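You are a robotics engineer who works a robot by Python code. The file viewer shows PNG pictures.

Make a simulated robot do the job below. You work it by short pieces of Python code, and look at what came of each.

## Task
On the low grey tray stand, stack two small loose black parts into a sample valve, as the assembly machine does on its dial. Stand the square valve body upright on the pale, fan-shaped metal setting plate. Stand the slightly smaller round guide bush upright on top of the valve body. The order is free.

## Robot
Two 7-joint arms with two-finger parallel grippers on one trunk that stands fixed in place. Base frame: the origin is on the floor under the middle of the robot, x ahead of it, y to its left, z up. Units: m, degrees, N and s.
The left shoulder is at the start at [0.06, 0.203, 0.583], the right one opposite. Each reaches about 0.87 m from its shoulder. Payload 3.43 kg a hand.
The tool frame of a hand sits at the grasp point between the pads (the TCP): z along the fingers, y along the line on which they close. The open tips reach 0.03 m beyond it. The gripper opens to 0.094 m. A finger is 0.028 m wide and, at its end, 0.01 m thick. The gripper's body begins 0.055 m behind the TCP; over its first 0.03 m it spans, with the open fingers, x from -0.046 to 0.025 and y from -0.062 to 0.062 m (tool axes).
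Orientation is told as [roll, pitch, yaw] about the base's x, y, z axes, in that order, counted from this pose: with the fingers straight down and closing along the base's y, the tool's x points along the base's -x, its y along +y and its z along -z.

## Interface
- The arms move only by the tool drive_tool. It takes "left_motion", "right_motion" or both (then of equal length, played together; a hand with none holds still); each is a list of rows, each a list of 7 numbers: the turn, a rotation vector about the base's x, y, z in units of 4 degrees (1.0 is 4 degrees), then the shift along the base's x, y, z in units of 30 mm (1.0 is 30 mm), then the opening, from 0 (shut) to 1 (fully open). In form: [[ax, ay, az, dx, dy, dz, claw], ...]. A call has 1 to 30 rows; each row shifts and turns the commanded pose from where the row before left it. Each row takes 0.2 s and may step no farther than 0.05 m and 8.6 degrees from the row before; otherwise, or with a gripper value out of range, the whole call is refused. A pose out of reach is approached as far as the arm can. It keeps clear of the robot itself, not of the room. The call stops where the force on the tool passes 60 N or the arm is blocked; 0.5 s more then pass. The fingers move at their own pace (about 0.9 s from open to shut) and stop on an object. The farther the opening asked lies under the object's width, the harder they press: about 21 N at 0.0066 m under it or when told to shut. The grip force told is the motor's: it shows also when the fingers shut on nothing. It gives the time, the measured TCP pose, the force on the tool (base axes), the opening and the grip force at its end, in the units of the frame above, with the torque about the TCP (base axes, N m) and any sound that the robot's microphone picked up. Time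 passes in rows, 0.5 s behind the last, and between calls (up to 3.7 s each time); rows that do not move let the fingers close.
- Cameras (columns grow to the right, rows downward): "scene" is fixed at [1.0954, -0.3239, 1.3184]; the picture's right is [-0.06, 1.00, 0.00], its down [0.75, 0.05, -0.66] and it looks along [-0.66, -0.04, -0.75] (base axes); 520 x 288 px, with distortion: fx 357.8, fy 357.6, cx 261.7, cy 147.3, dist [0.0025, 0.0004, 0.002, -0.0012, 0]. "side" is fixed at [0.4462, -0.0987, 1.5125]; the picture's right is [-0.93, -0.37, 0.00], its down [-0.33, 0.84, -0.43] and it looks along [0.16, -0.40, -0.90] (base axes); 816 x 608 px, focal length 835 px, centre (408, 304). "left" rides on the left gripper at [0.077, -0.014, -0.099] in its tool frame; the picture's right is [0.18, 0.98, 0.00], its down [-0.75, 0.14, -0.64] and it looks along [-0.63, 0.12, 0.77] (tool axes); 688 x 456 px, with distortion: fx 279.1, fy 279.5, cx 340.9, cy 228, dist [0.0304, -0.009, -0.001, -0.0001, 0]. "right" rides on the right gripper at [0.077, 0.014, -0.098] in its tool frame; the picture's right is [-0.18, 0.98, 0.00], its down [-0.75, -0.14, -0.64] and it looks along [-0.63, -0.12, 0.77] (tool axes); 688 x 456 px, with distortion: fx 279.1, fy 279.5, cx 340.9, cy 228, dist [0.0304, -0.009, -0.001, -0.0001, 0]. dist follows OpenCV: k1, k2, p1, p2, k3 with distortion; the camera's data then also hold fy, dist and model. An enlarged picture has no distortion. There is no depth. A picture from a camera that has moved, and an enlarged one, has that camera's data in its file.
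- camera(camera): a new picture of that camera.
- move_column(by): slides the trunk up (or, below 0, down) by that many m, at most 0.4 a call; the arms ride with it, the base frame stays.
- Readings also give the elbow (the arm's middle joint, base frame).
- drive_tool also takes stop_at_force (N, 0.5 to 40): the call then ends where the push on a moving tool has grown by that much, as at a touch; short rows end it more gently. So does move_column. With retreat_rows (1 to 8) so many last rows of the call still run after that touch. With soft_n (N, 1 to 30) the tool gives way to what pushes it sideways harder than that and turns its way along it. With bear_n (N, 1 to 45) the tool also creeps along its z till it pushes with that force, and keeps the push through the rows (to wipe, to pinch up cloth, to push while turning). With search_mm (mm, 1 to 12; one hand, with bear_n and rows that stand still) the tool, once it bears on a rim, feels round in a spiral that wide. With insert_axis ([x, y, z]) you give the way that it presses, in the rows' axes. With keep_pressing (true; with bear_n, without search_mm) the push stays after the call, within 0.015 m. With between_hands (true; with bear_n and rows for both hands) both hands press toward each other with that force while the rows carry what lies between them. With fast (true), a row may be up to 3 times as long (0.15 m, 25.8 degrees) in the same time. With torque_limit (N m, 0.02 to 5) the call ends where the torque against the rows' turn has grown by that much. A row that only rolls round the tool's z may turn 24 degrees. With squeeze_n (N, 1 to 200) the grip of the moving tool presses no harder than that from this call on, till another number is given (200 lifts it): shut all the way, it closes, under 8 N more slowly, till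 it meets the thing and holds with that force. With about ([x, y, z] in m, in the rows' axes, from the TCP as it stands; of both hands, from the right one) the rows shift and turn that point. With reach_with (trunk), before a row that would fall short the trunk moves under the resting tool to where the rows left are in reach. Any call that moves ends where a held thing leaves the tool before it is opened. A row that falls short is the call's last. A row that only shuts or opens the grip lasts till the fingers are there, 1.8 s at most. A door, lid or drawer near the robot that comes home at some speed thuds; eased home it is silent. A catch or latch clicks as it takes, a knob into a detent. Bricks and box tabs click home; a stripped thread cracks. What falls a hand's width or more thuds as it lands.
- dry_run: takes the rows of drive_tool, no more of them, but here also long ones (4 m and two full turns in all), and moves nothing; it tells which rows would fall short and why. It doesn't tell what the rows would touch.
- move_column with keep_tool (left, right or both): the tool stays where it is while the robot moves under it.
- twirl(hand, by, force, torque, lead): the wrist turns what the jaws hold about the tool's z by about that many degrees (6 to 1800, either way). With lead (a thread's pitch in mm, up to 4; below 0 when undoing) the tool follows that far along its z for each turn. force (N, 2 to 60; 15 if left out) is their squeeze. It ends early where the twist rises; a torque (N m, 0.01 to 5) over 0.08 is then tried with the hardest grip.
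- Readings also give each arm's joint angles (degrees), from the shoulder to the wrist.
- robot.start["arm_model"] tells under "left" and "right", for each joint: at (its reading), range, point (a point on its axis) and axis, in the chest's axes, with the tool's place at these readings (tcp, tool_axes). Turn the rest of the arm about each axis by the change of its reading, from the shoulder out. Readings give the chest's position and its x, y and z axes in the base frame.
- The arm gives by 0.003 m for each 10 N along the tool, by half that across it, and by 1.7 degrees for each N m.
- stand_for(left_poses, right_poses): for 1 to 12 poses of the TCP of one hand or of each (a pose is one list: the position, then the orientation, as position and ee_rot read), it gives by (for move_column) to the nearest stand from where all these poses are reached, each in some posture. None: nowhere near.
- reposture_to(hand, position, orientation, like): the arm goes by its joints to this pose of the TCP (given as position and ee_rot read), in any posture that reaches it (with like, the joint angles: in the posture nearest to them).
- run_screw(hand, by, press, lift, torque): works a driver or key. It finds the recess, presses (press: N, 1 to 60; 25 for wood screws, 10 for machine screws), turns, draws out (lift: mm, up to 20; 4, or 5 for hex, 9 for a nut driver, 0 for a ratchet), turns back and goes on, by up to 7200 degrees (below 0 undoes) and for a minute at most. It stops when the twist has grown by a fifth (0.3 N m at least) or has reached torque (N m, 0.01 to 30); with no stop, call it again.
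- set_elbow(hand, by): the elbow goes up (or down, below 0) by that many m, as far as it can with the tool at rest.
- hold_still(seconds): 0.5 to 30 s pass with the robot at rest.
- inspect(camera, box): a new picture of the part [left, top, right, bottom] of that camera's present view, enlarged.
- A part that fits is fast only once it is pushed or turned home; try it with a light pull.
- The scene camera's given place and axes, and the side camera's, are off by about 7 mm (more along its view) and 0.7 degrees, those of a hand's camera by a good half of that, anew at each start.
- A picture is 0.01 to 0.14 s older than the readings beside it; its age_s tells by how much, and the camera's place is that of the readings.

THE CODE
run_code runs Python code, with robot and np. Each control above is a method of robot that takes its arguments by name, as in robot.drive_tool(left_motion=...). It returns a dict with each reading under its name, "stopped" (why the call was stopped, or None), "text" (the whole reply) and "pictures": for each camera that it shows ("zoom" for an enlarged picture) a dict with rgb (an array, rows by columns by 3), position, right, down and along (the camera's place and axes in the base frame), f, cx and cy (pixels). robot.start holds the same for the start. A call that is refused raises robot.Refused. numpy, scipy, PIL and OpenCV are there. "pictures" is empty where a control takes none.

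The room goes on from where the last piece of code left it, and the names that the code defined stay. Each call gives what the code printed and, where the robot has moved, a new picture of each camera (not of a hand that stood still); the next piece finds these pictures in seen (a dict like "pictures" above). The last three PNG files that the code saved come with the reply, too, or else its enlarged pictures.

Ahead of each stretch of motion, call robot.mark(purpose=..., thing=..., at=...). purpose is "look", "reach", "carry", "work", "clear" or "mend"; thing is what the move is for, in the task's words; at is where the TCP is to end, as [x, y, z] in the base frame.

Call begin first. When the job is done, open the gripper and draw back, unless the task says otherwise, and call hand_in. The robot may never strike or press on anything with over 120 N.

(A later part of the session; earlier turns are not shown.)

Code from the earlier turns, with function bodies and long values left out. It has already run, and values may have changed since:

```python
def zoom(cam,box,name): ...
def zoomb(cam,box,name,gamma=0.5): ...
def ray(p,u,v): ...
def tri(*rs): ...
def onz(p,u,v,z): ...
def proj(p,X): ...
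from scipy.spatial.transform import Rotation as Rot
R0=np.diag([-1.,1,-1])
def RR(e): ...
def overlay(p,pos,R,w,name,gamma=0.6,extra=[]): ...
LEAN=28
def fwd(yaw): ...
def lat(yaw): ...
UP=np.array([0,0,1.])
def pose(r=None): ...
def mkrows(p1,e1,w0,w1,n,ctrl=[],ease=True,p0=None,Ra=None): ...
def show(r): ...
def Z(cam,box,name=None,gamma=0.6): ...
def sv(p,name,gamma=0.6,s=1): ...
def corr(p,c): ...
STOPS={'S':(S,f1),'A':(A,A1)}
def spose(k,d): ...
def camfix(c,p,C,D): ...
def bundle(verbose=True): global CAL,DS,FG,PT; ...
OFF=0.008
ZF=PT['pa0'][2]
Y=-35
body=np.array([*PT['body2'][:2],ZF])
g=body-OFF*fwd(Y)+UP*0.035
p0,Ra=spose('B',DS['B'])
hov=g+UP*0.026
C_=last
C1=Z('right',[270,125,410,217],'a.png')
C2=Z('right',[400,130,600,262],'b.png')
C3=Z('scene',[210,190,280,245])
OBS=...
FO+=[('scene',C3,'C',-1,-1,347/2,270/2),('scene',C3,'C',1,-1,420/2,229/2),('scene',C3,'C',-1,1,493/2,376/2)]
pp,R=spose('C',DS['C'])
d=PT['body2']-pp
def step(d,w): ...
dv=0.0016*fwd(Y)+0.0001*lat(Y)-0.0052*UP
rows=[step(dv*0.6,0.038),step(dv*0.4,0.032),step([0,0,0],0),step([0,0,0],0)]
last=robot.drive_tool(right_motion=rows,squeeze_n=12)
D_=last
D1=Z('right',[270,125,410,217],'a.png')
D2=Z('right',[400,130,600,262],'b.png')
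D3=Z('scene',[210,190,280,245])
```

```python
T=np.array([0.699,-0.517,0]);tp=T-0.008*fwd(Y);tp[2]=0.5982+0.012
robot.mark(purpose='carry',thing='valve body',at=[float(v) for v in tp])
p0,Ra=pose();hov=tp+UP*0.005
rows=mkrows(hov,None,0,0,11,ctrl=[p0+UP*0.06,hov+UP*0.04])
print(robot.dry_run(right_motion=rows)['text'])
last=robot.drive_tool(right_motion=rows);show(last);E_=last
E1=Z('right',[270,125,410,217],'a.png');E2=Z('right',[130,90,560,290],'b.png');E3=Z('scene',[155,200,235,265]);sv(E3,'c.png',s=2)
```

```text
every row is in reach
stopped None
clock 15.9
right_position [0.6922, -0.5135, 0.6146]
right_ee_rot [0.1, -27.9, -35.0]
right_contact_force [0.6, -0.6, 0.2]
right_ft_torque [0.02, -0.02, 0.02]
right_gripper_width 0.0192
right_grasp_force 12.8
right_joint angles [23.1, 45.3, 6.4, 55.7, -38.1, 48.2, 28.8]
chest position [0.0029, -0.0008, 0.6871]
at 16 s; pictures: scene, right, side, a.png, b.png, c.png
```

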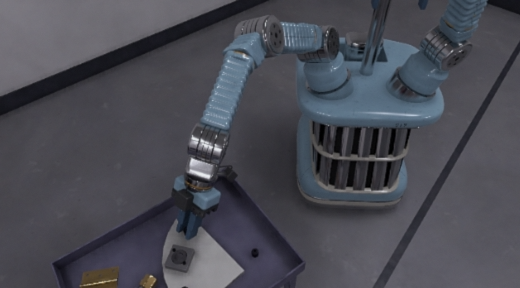

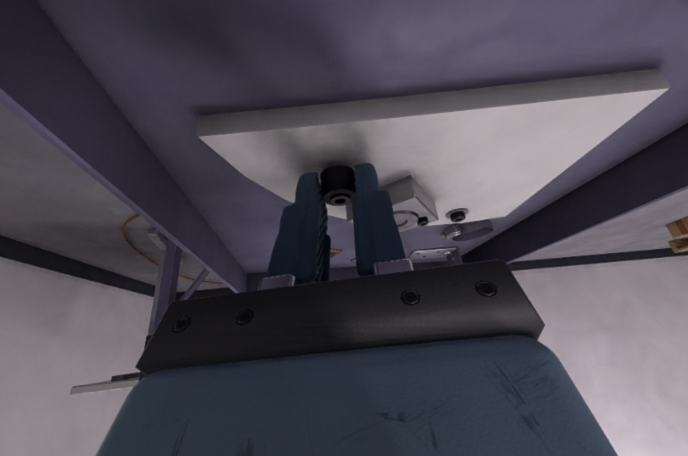

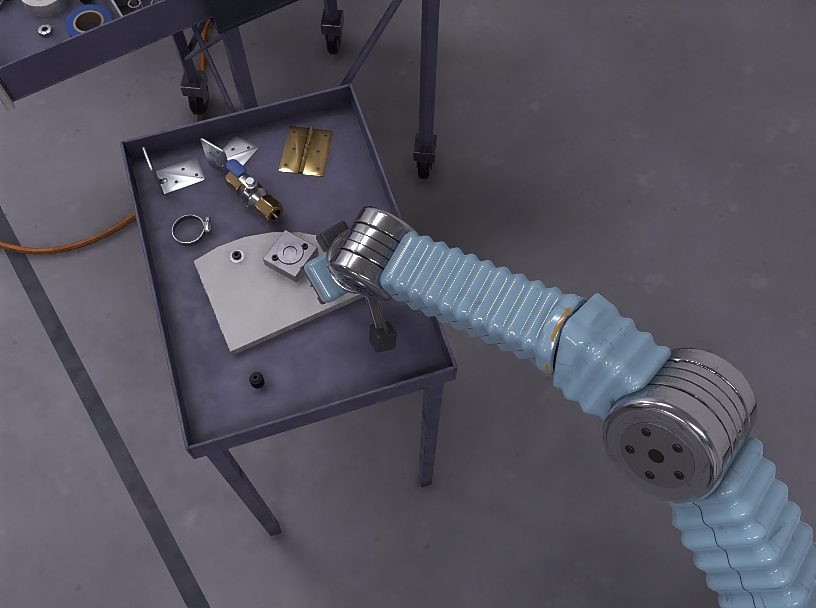

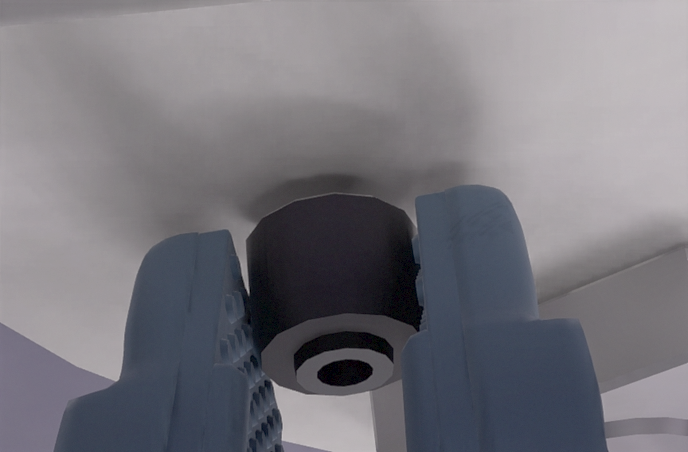

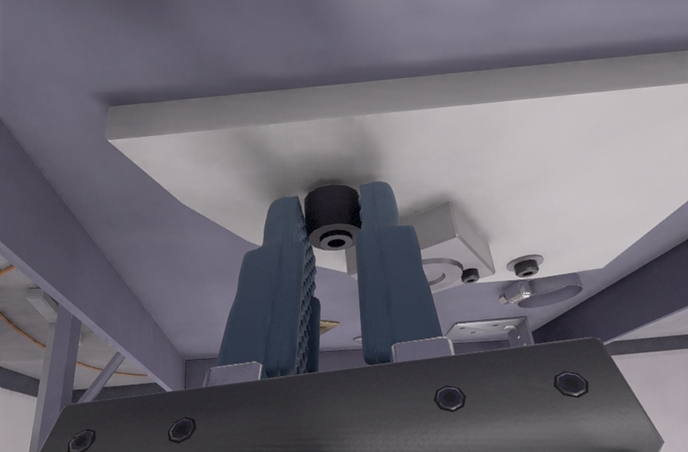

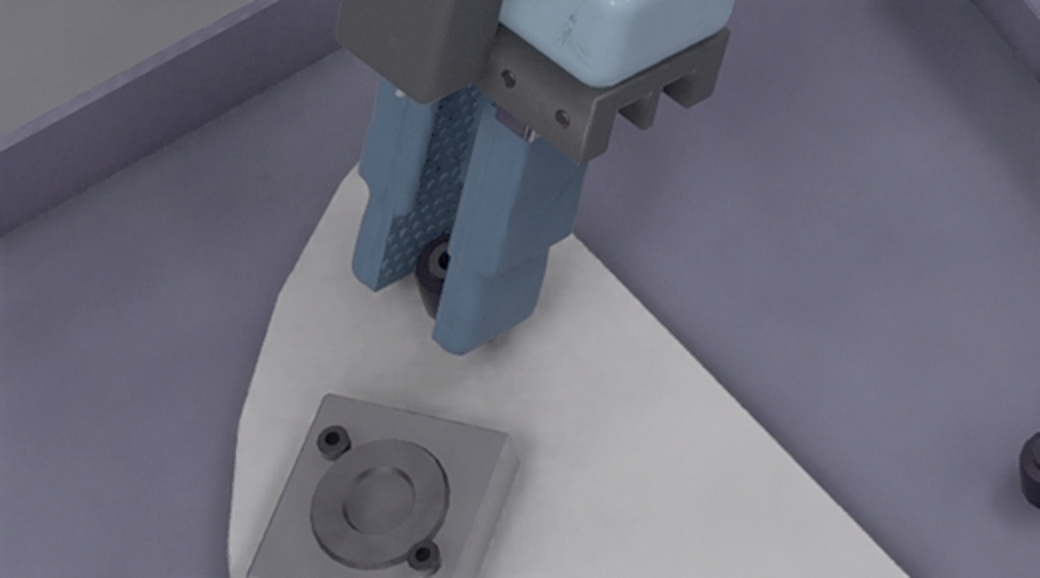

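```python
STOPS['D']=(D_,D1);STOPS['E']=(E_,E1)
for p in (D1,D2): p['stop']='D'
for p in (E1,E2): p['stop']='E'
E0=dict(seen['right']);E0['stop']='E'
OBS+=[('bush','right',D2,274,282),('pa','right',D2,247,342.5),('pa0','right',D2,236,295),
('body3','right',D1,345,372.5),('body3','scene',D3,463/2,277.5/2),
('pb','right',E2,105,139.5),('pb0','right',E2,107,107),('s2','right',E2,471.5,279.5),('s3','right',E2,529,273),('pa','right',E0,669.5,87)]
FO+=[('right',E1,'E',1,-1,230,230),('right',E1,'E',1,1,414,197),('scene',D3,'D',-1,-1,381/2,314/2),('scene',D3,'D',-1,1,449/2,365/2),('scene',E3,'E',-1,-1,375/2,292/2),('scene',E3,'E',-1,1,432/2,337/2)]
bundle()
for k in 'DE':
    pp,R=spose(k,DS[k]);print(k,pp,Rot.from_matrix(R@R0.T).as_euler('xyz',degrees=True))
pp,R=spose('D',DS['D']);bt=R.T@(PT['body3']-pp);print(bt)
pp,R=spose('E',DS['E']);top=pp+R@bt;gap=top[2]-(PT['body2'][2]-PT['pa0'][2])-PT['pa'][2];print(top,gap)
if 0.002<gap<0.008:
    n=int(np.ceil((gap+0.001)/0.001))
    last=robot.drive_tool(right_motion=[step(-UP*(gap+0.001)/n,0)]*n,stop_at_force=2.5);show(last);F_=last
    F1=Z('right',[270,125,410,217],'a.png');F2=Z('right',[130,90,560,290],'b.png')
```

```text
body left None [-0.24 -0.32]
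pa scene None [-0.38 -0.39]
pb side None [-0.18 -0.36]
pb right A [-0.34 -0.09]
pb left None [ 0.59 -0.78]
s2 left None [-0.48  0.39]
s3 left None [0.39 0.22]
rim side None [-0.31  0.22]
rim right S [-0.62  0.1 ]
rim scene None [-0.12 -0.8 ]
rim right B [ 0.31 -0.39]
s3 right E [-0.33  0.05]
F right S [ 0.06 -0.93]
F scene None [ 0.38 -0.32]
F scene None [-0.31  0.04]
[-0.0002 -0.0015 -0.0096  0.0018  0.0083  0.0063] [0.0137 0.0008 0.0299] {'S': array([ 0.0001, -0.0003, -0.0002, -0.0016, -0.0013, -0.0002]), 'A': array([-0.0004, -0.0007, -0.0002,  0.0009,  0.0007,  0.0006]), 'B': array([ 0.0002,  0.0019,  0.0003,  0.0004, -0.0013,  0.0004]), 'C': array([-0.    , -0.0006,  0.0012, -0.0007,  0.0002,  0.0018]), 'D': array([ 0.    , -0.0002, -0.0007,  0.0006, -0.0011,  0.002 ]), 'E': array([ 0.0006, -0.0002,  0.0004, -0.0004, -0.002 , -0.0011])}
body [ 0.5675 -0.4539  0.5805] [0.0005 0.0004 0.0006]
body2 [ 0.6505 -0.4042  0.5805] [0.0005 0.0004 0.0006]
body3 [ 0.6501 -0.4053  0.5807] [0.0005 0.0005 0.0007]
bush [ 0.7352 -0.363   0.5804] [0.0006 0.0005 0.0006]
nc [ 0.743  -0.4967  0.591 ] [0.0006 0.0006 0.0007]
pa [ 0.7794 -0.3833  0.5752] [0.0007 0.0006 0.0007]
pa0 [ 0.7791 -0.3828  0.5633] [0.0008 0.0006 0.0007]
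pb [ 0.634  -0.5426  0.5753] [0.0005 0.0006 0.0007]
pb0 [ 0.6336 -0.5427  0.5633] [0.0005 0.0006 0.0007]
rim [ 0.5182 -0.4529  0.598 ] [0.0007 0.0008 0.0011]
s1 [ 0.7488 -0.5389  0.5957] [0.0006 0.0006 0.0007]
s2 [ 0.7771 -0.5104  0.5957] [0.0007 0.0006 0.0007]
s3 [ 0.8286 -0.5024  0.5823] [0.0009 0.0007 0.0009]
D [ 0.6431 -0.4003  0.5975] [  0.0735 -27.5323 -35.1183]
E [ 0.6928 -0.5137  0.615 ] [  0.1551 -28.0073 -35.0878]
[ 0.0002 -0.0001  0.0189]
[ 0.6999 -0.5187  0.5983] 0.005880277242480969
stopped None
clock 17.6
right_position [0.6924, -0.5129, 0.6092]
right_ee_rot [0.1, -27.9, -35.0]
right_contact_force [-0.7, 0.8, 1.7]
right_ft_torque [0.03, 0.05, 0.01]
right_gripper_width 0.0192
right_grasp_force 12.2
right_joint angles [23.1, 45.7, 6.1, 56.1, -38.2, 47.6, 29.1]
chest position [0.0027, -0.0006, 0.6872]
at 18 s; pictures: scene, right, side, a.png, b.png
```

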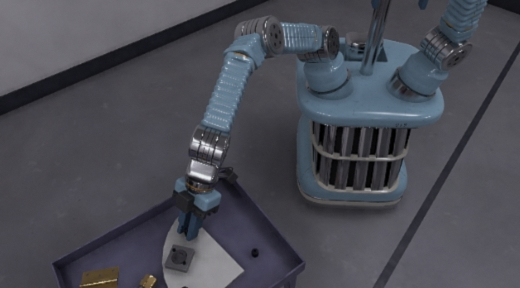

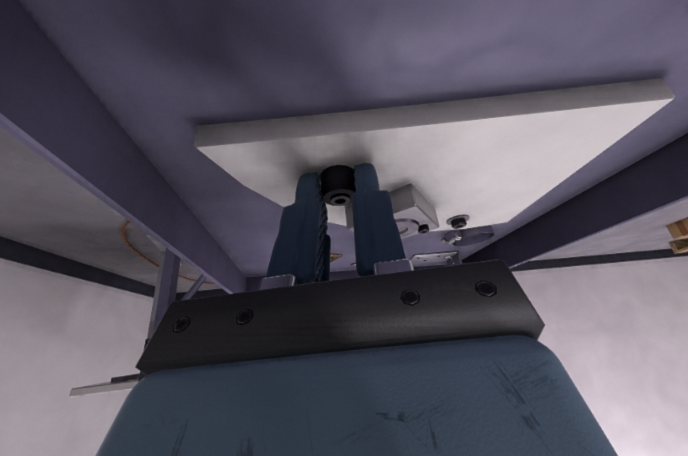

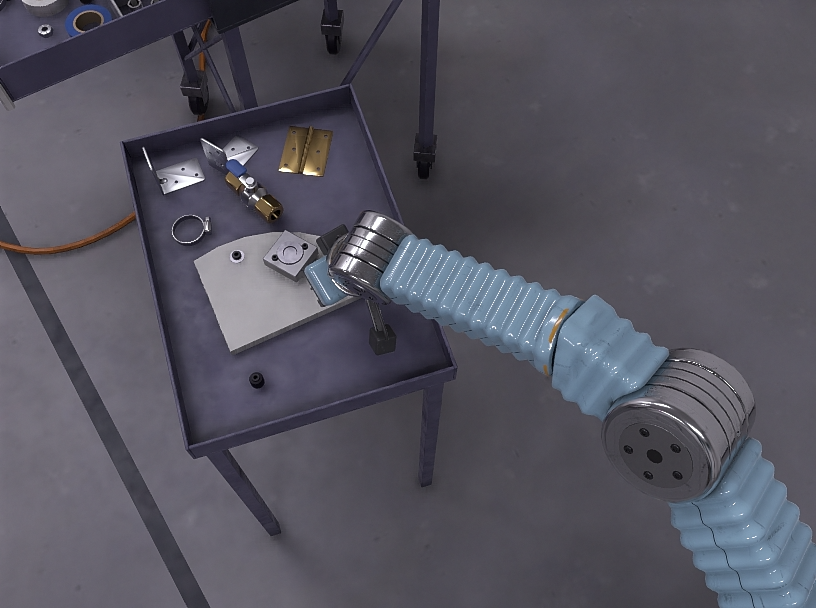

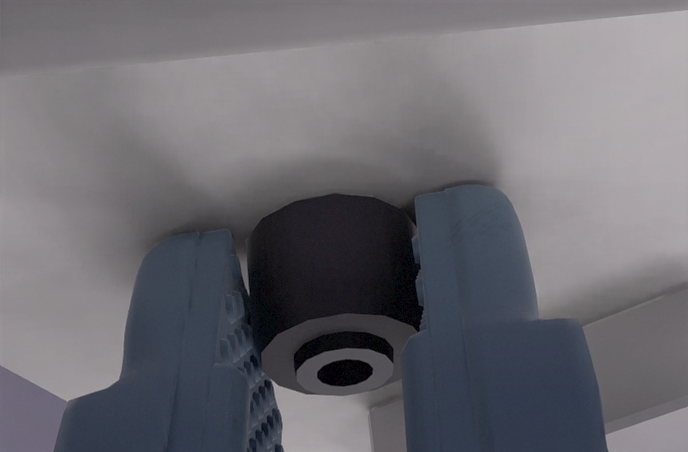

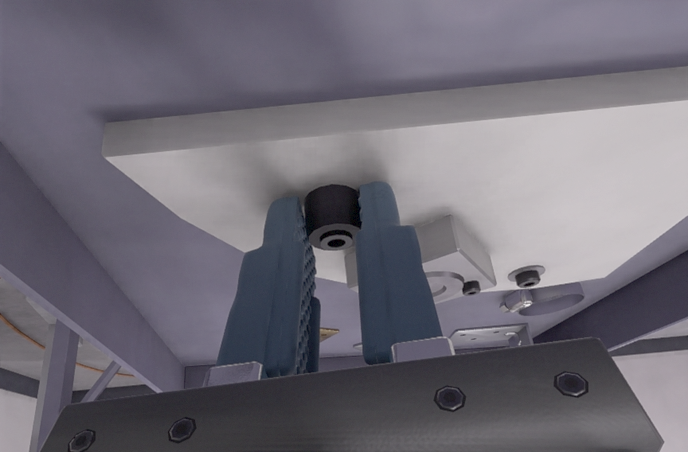

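```python
p0,Ra=pose()
robot.mark(purpose='clear',thing='valve body',at=[float(v) for v in p0+UP*0.028])
rows=[step([0,0,0],0.028),step(UP*0.003,0.036),step(UP*0.007,0.038),step(UP*0.009,0.038),step(UP*0.009,0.038)]
last=robot.drive_tool(right_motion=rows);show(last);G_=last
G1=Z('right',[260,90,400,182],'a.png');G0=robot.camera(camera='right')['pictures']['right']
bush=np.array([*PT['bush'][:2],PT['pa0'][2]])
g=bush-OFF*fwd(Y)+UP*0.035
robot.mark(purpose='reach',thing='guide bush',at=[float(v) for v in g])
p0,Ra=pose();hov=g+UP*0.027
rows=mkrows(hov,None,0.038,0.038,9,ctrl=[p0+UP*0.02+0.2*(hov-p0),hov+UP*0.025])
for dz in (0.007,0.007,0.005,0.003): rows.append(step(-UP*dz,0.038))
dr=robot.dry_run(right_motion=rows)['text'];print(dr)
if 'every row' in dr:
    last=robot.drive_tool(right_motion=rows);show(last);H_=last
    H1=Z('right',[270,125,410,217],'b.png');H3=Z('scene',[220,222,290,277]);sv(H3,'c.png',s=2)
```

```text
stopped None
clock 19.4
right_position [0.6915, -0.5145, 0.636]
right_ee_rot [0.1, -27.8, -35.0]
right_contact_force [0.0, 0.5, -0.2]
right_ft_torque [0.0, 0.0, -0.01]
right_gripper_width 0.0379
right_grasp_force 0.3
right_joint angles [22.5, 44.8, 6.8, 53.1, -37.0, 51.4, 27.1]
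chest position [0.0029, -0.0007, 0.6871]
every row is in reach
stopped None
clock 22.5
right_position [0.7296, -0.357, 0.6027]
right_ee_rot [0.1, -27.8, -35.0]
right_contact_force [-0.4, 0.2, 0.0]
right_ft_torque [0.01, 0.03, -0.02]
right_gripper_width 0.0379
right_grasp_force 0.1
right_joint angles [6.7, 48.8, 1.8, 61.0, -44.7, 49.0, 48.7]
chest position [0.0002, -0.0022, 0.6867]
at 23 s; pictures: scene, right, side, a.png, b.png, c.png
```

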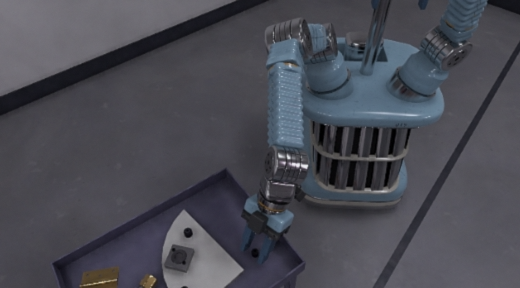

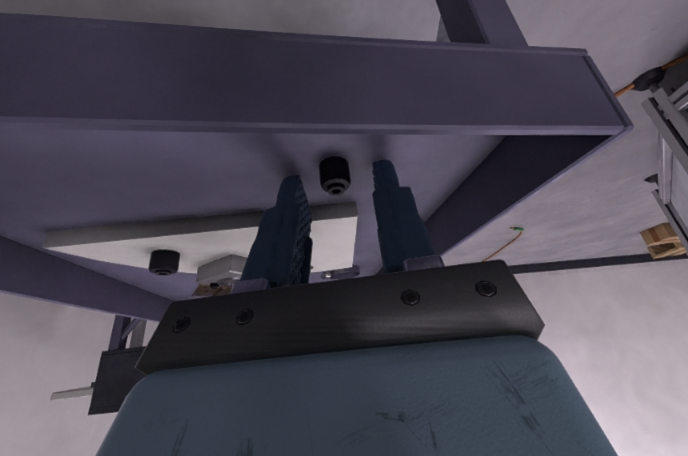

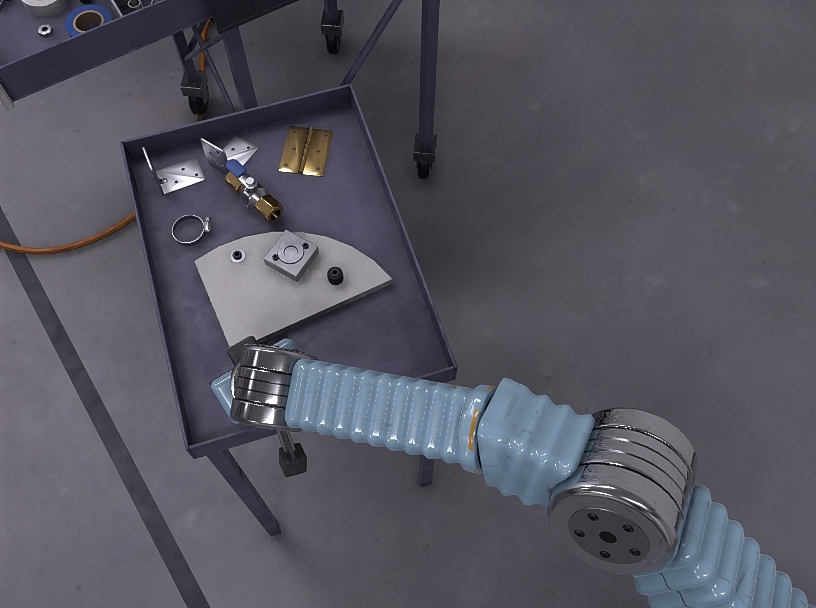

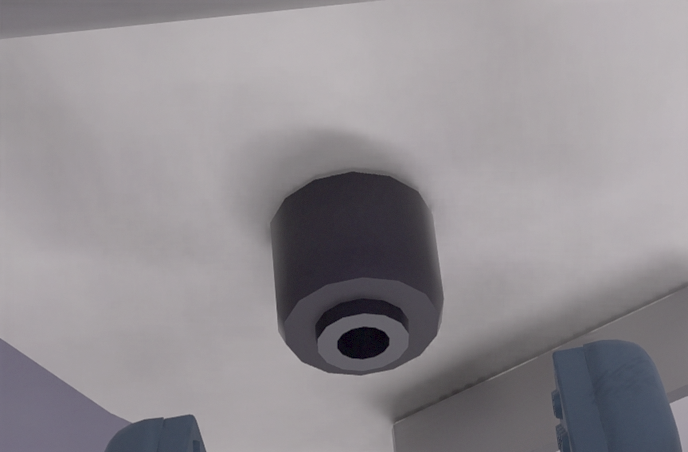

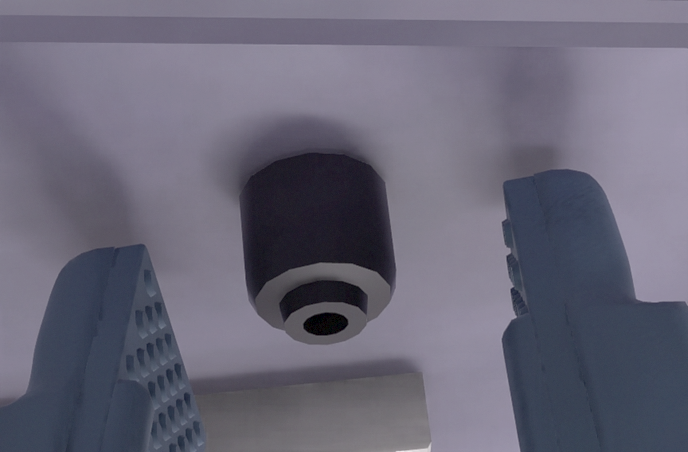

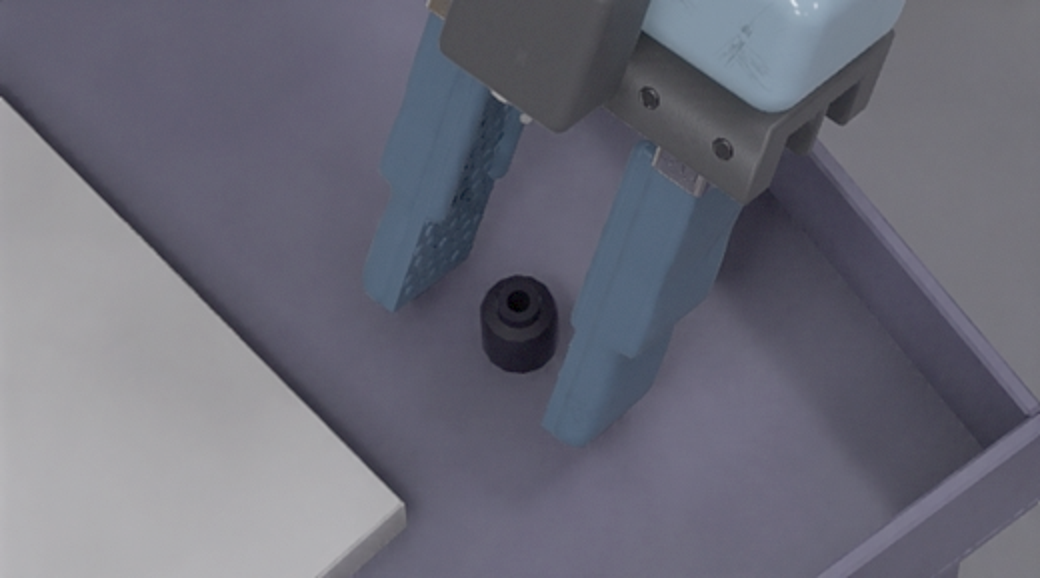

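```python
H4=Z('side',[316,260,356,290],'a.png',0.4)
H5=Z('scene',[150,205,255,288]);sv(H5,'b.png',0.6,2)
H6=Z('side',[180,200,410,370],'c.png',1.0)
H7=Z('scene',[172,222,204,244])
H2=Z('right',[30,180,240,300])
```

```text
at 23 s; pictures: a.png, b.png, c.png
```

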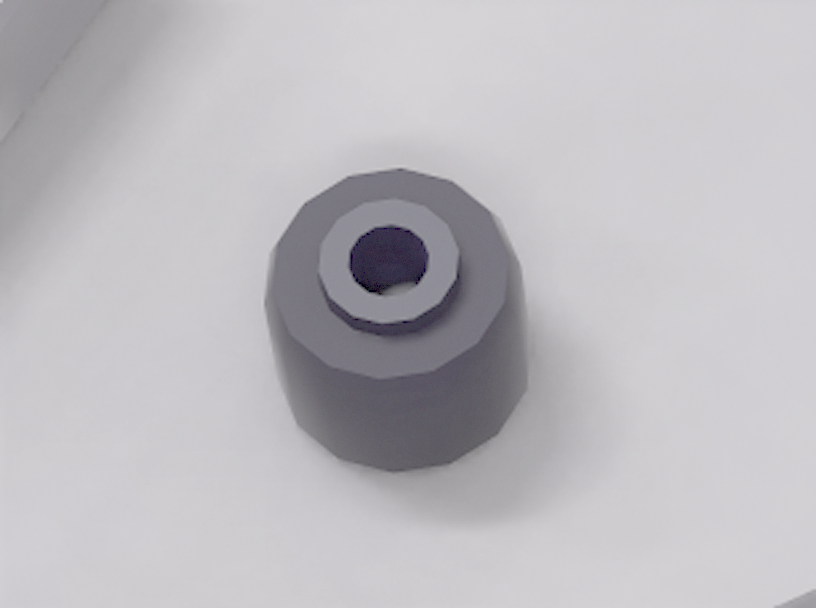

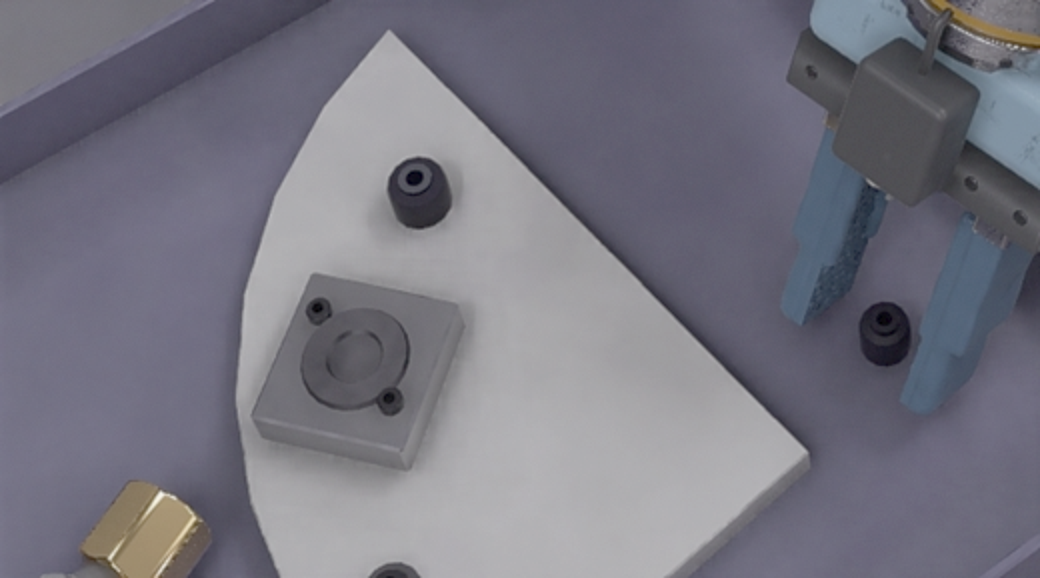

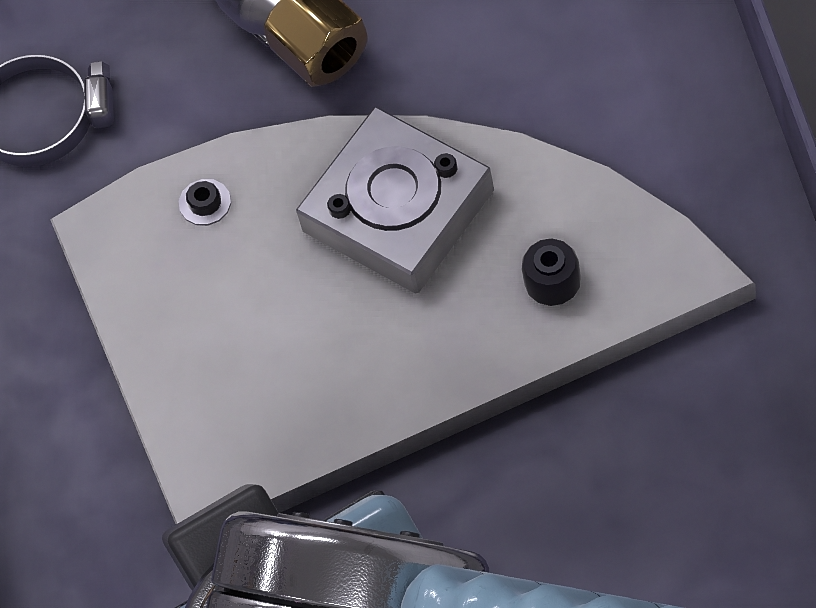

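```python
sv(H7,'a.png',0.5,2);sv(H2,'b.png',0.5)
```

```text
at 23 s; pictures: a.png, b.png
```

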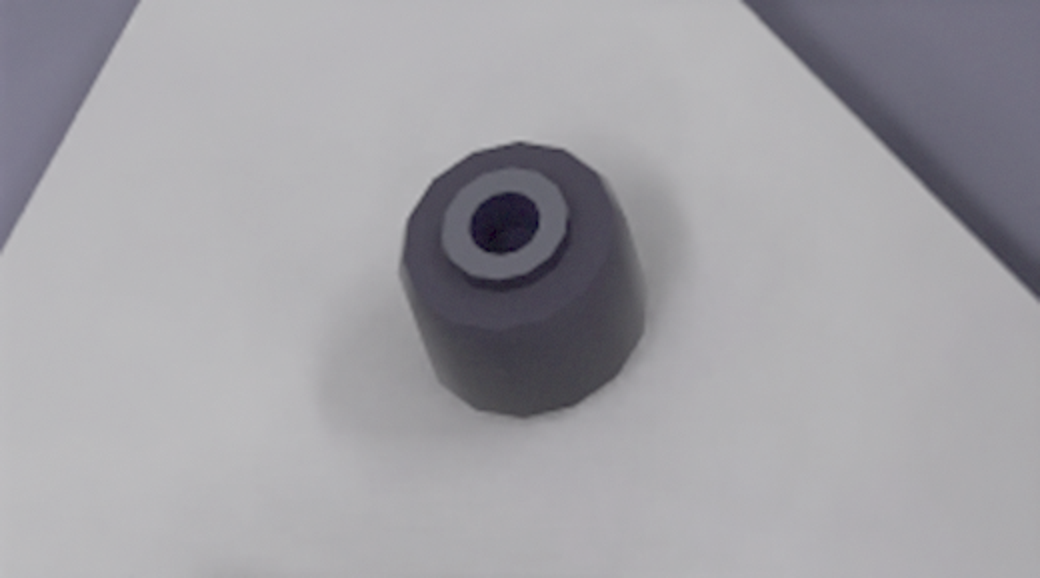

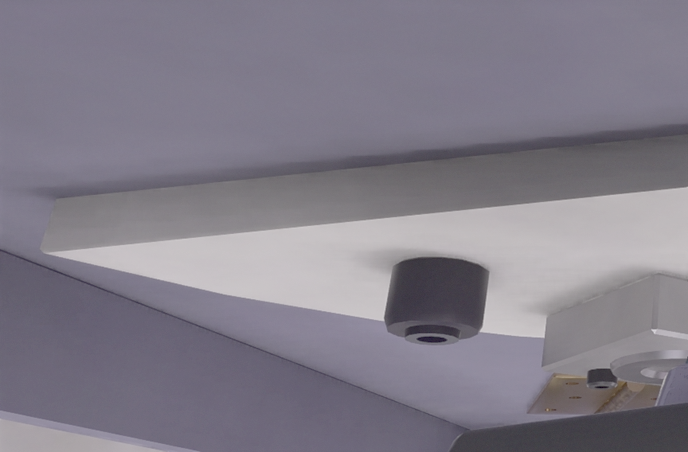

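```python
STOPS['G']=(G_,G1);STOPS['H']=(H_,H1)
G1['stop']='G'
for p in (H1,H2): p['stop']='H'
OBS+=[('body4','side',H4,389,260.5),('body4','scene',H7,505/2,223/2),('body4','right',H2,432,339.5),('body4','right',G1,363.5,343),
('bush','right',H1,325.5,324),('bush','scene',H3,518/2,301/2),
('pb2','side',H6,755,283),('pb2','scene',H5,389/2,30/2),('pb2','right',H2,40,251),
('s1b','side',H6,445,161.5),('s1b','scene',H5,318/2,308/2),('s1b','right',H2,602,385),
('s2b','side',H6,338,202.5),('s2b','scene',H5,389/2,398/2)]
FO+=[('right',H1,'H',1,-1,145,244),('right',H1,'H',1,1,502,181),('scene',H3,'H',-1,-1,393/2,312/2),('scene',H3,'H',-1,1,541/2,428/2)]
bundle(False)
pp,R=spose('H',DS['H']);d=PT['bush']-pp
print(pp,Rot.from_matrix(R@R0.T).as_euler('xyz',degrees=True),d@fwd(Y),d@lat(Y),pp[2]-PT['pa0'][2])
dv=(d@fwd(Y)-0.008)*fwd(Y)+(d@lat(Y))*lat(Y)+UP*(PT['pa0'][2]+0.0353-pp[2]);print(dv)
if np.linalg.norm(dv[:2])<0.003 and -0.008<dv[2]<0:
    rows=[step(dv*0.6,0.035),step(dv*0.4,0.030),step([0,0,0],0),step([0,0,0],0)]
    last=robot.drive_tool(right_motion=rows,squeeze_n=12);show(last);I_=last
    I1=Z('right',[270,125,410,217],'a.png');I2=Z('right',[30,180,240,300],'b.png');I3=Z('scene',[220,222,290,277]);sv(I3,'c.png',s=2)
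```

```text
[-0.0001 -0.0014 -0.0098  0.0019  0.0076  0.0063] [0.0137 0.0009 0.03  ] {'S': array([ 0.0001, -0.0003, -0.0002, -0.0015, -0.0012, -0.0001]), 'A': array([-0.0005, -0.0008, -0.    ,  0.001 ,  0.0009,  0.0007]), 'B': array([ 0.    ,  0.0018,  0.0004,  0.0004, -0.0013,  0.0005]), 'C': array([-0.0002, -0.0007,  0.0013, -0.0006,  0.0002,  0.0017]), 'D': array([-0.0001, -0.0003, -0.0006,  0.0006, -0.0011,  0.002 ]), 'E': array([ 0.0005, -0.0003,  0.0005, -0.0004, -0.0019, -0.0012]), 'G': array([ 0.0016,  0.0009,  0.0001,  0.0007, -0.0001,  0.0006]), 'H': array([ 0.0006, -0.0008,  0.0001,  0.0001, -0.0003, -0.    ])}
body [ 0.5673 -0.454   0.5806] [0.0005 0.0004 0.0006]
body2 [ 0.6503 -0.4043  0.5806] [0.0004 0.0004 0.0006]
body3 [ 0.65   -0.4054  0.5808] [0.0005 0.0004 0.0007]
body4 [ 0.6998 -0.5194  0.5924] [0.0004 0.0005 0.0007]
bush [ 0.7351 -0.363   0.5806] [0.0005 0.0005 0.0006]
nc [ 0.7429 -0.4969  0.591 ] [0.0005 0.0005 0.0007]
pa [ 0.7793 -0.3833  0.5753] [0.0006 0.0005 0.0006]
pa0 [ 0.779  -0.3829  0.5634] [0.0007 0.0005 0.0007]
pb [ 0.6338 -0.5428  0.5754] [0.0004 0.0005 0.0006]
pb0 [ 0.6333 -0.5429  0.5634] [0.0005 0.0005 0.0007]
pb2 [ 0.6332 -0.5445  0.5749] [0.0005 0.0005 0.0007]
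rim [ 0.518  -0.453   0.5981] [0.0007 0.0008 0.0011]
s1 [ 0.7487 -0.5391  0.5957] [0.0005 0.0006 0.0007]
s1b [ 0.7483 -0.5402  0.5954] [0.0005 0.0006 0.0007]
s2 [ 0.7771 -0.5106  0.5957] [0.0006 0.0005 0.0007]
s2b [ 0.7765 -0.5117  0.5958] [0.0006 0.0006 0.0008]
s3 [ 0.8285 -0.5026  0.5823] [0.0008 0.0006 0.0008]
[ 0.7302 -0.3578  0.6028] [  0.1149 -27.8112 -35.0091] 0.006950882191461644 -0.0014380962535237066 0.039465234266912175
[-0.0017 -0.0006 -0.0042]
stopped None
clock 24.6
right_position [0.7276, -0.3591, 0.5996]
right_ee_rot [0.2, -27.9, -35.2]
right_contact_force [-0.4, -0.2, -0.2]
right_ft_torque [-0.04, 0.02, 0.01]
right_gripper_width 0.0163
right_grasp_force 12.2
right_joint angles [6.8, 48.2, 1.4, 62.7, -44.9, 47.7, 49.5]
chest position [0.0001, -0.0022, 0.6867]
at 25 s; pictures: scene, right, side, a.png, b.png, c.png
```

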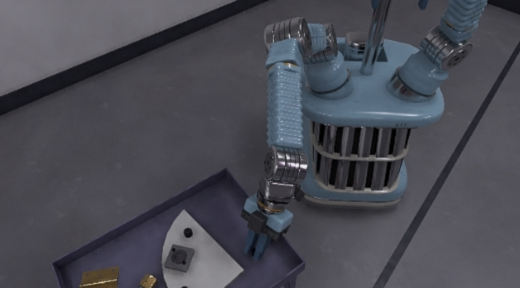

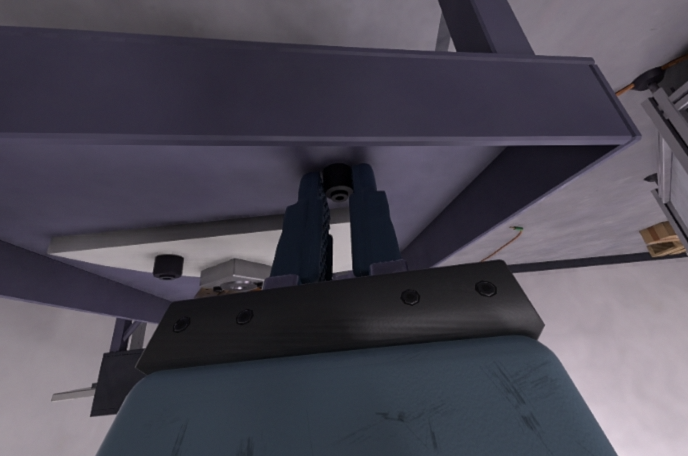

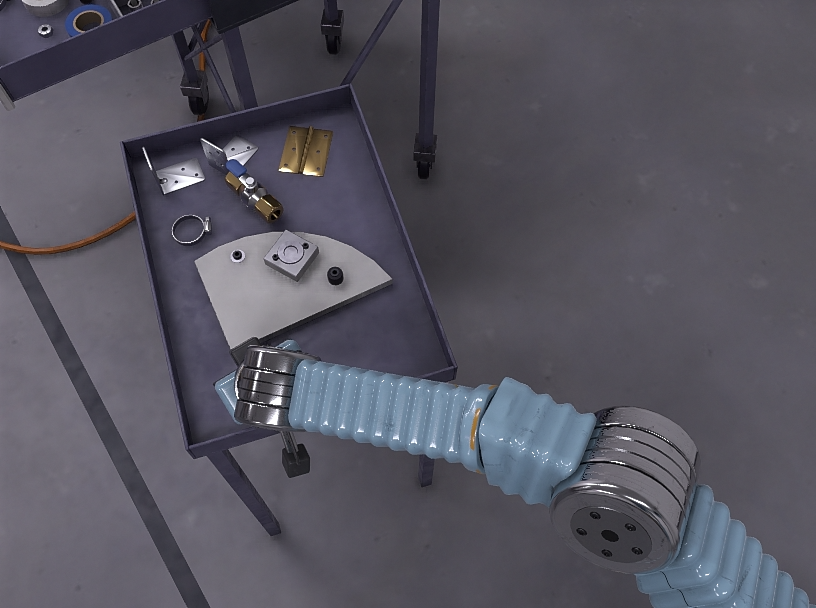

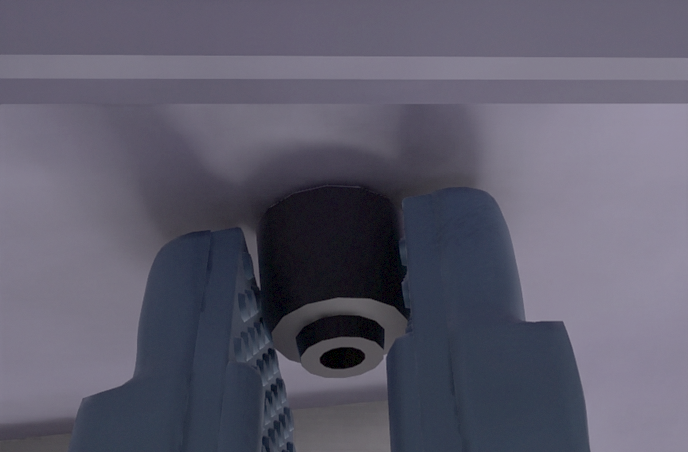

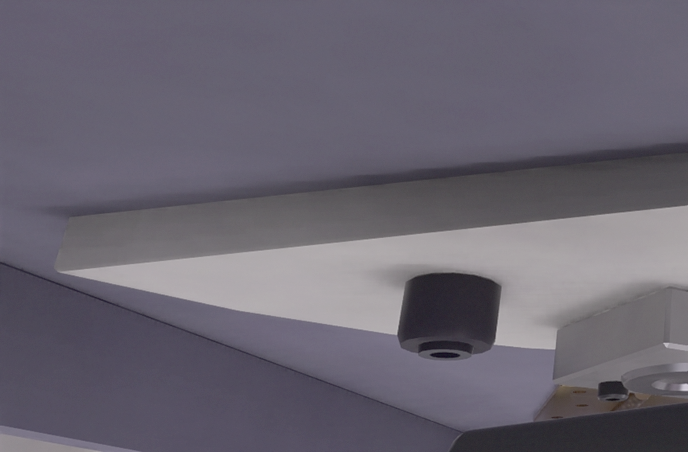

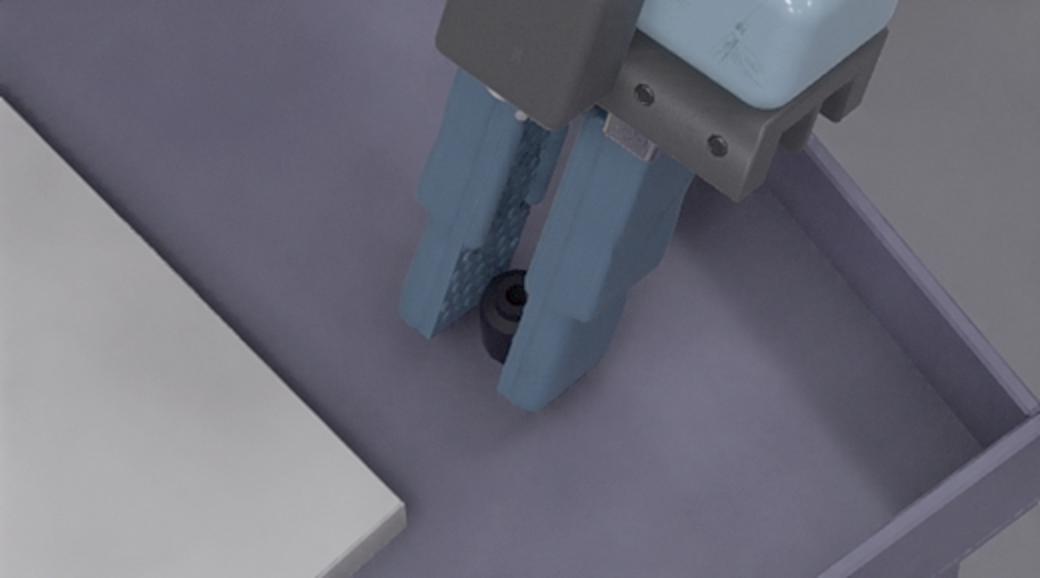

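```python
STOPS['I']=(I_,I1)
for p in (I1,I2): p['stop']='I'
OBS+=[('body4','right',I2,445,354.5),('pb2','right',I2,54,271),('s1b','right',I2,613,398),('bush2','right',I1,342,358),('bush2','scene',I3,516/2,295/2)]
FO+=[('right',I1,'I',1,-1,241,227),('right',I1,'I',1,1,402,199),('scene',I3,'I',-1,-1,430/2,339/2),('scene',I3,'I',-1,1,496/2,391/2)]
bundle(False)
pp,R=spose('I',DS['I']);off=PT['bush2']-pp;bt=R.T@off;bax=R.T@UP;print(off,bt)
HB=PT['bush'][2]-PT['pa0'][2]
tp=PT['body4']+UP*HB-off;print(tp)
robot.mark(purpose='carry',thing='guide bush',at=[float(v) for v in tp])
hov=tp+UP*0.011
rows=mkrows(hov,None,0,0,12,p0=pp,Ra=R,ctrl=[pp+UP*0.075,hov+UP*0.025])
dr=robot.dry_run(right_motion=rows)['text'];print(dr)
if 'every row' in dr:
    last=robot.drive_tool(right_motion=rows);show(last);J_=last
    J1=Z('right',[270,115,410,207],'a.png');J2=Z('right',[160,50,560,250],'b.png');J3=Z('scene',[155,200,235,265]);sv(J3,'c.png',s=2)
```

```text
[-0.0001 -0.0014 -0.0099  0.0017  0.0077  0.0064] [0.0137 0.0009 0.03  ] {'S': array([ 0.0001, -0.0003, -0.0002, -0.0015, -0.0012, -0.0001]), 'A': array([-0.0005, -0.0008, -0.    ,  0.001 ,  0.0009,  0.0008]), 'B': array([ 0.    ,  0.0018,  0.0005,  0.0004, -0.0013,  0.0005]), 'C': array([-0.0002, -0.0007,  0.0014, -0.0006,  0.0002,  0.0017]), 'D': array([-0.0002, -0.0003, -0.0006,  0.0006, -0.0011,  0.002 ]), 'E': array([ 0.0005, -0.0003,  0.0005, -0.0005, -0.0018, -0.0012]), 'G': array([ 0.0016,  0.0009,  0.    ,  0.0007, -0.0001,  0.0006]), 'H': array([ 0.0006, -0.0009,  0.0002,  0.    , -0.0001,  0.0002]), 'I': array([ 0.    ,  0.0002, -0.0001,  0.0008, -0.0015,  0.0011])}
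body [ 0.5673 -0.454   0.5807] [0.0004 0.0004 0.0006]
body2 [ 0.6503 -0.4043  0.5807] [0.0004 0.0004 0.0006]
body3 [ 0.6499 -0.4054  0.5809] [0.0004 0.0004 0.0006]
body4 [ 0.6998 -0.5194  0.5925] [0.0004 0.0005 0.0006]
bush [ 0.735  -0.363   0.5807] [0.0005 0.0004 0.0006]
bush2 [ 0.7341 -0.3635  0.5814] [0.0005 0.0005 0.0007]
nc [ 0.7429 -0.4968  0.5911] [0.0005 0.0005 0.0007]
pa [ 0.7792 -0.3833  0.5754] [0.0005 0.0004 0.0006]
pa0 [ 0.779  -0.3829  0.5635] [0.0006 0.0004 0.0006]
pb [ 0.6338 -0.5428  0.5755] [0.0004 0.0005 0.0006]
pb0 [ 0.6333 -0.5428  0.5635] [0.0005 0.0005 0.0007]
pb2 [ 0.6333 -0.5444  0.5751] [0.0004 0.0005 0.0007]
rim [ 0.518  -0.453   0.5982] [0.0007 0.0007 0.0011]
s1 [ 0.7486 -0.539   0.5958] [0.0005 0.0005 0.0007]
s1b [ 0.7483 -0.5401  0.5955] [0.0005 0.0006 0.0007]
s2 [ 0.777  -0.5106  0.5958] [0.0005 0.0005 0.0007]
s2b [ 0.7765 -0.5116  0.5959] [0.0005 0.0005 0.0008]
s3 [ 0.8284 -0.5026  0.5825] [0.0007 0.0006 0.0008]
[ 0.0064 -0.0046 -0.0181] [ 0.0015 -0.0002  0.0197]
[ 0.6934 -0.5147  0.6278]
every row is in reach
stopped None
clock 27.4
right_position [0.6945, -0.5153, 0.6389]
right_ee_rot [0.0, -28.0, -34.9]
right_contact_force [-1.3, 0.0, 0.3]
right_ft_torque [-0.02, -0.01, 0.01]
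right_gripper_width 0.0163
right_grasp_force 12.1
right_joint angles [21.9, 44.8, 5.6, 52.8, -36.0, 51.2, 26.5]
chest position [0.0001, -0.0025, 0.6867]
at 27 s; pictures: scene, right, side, a.png, b.png, c.png
```

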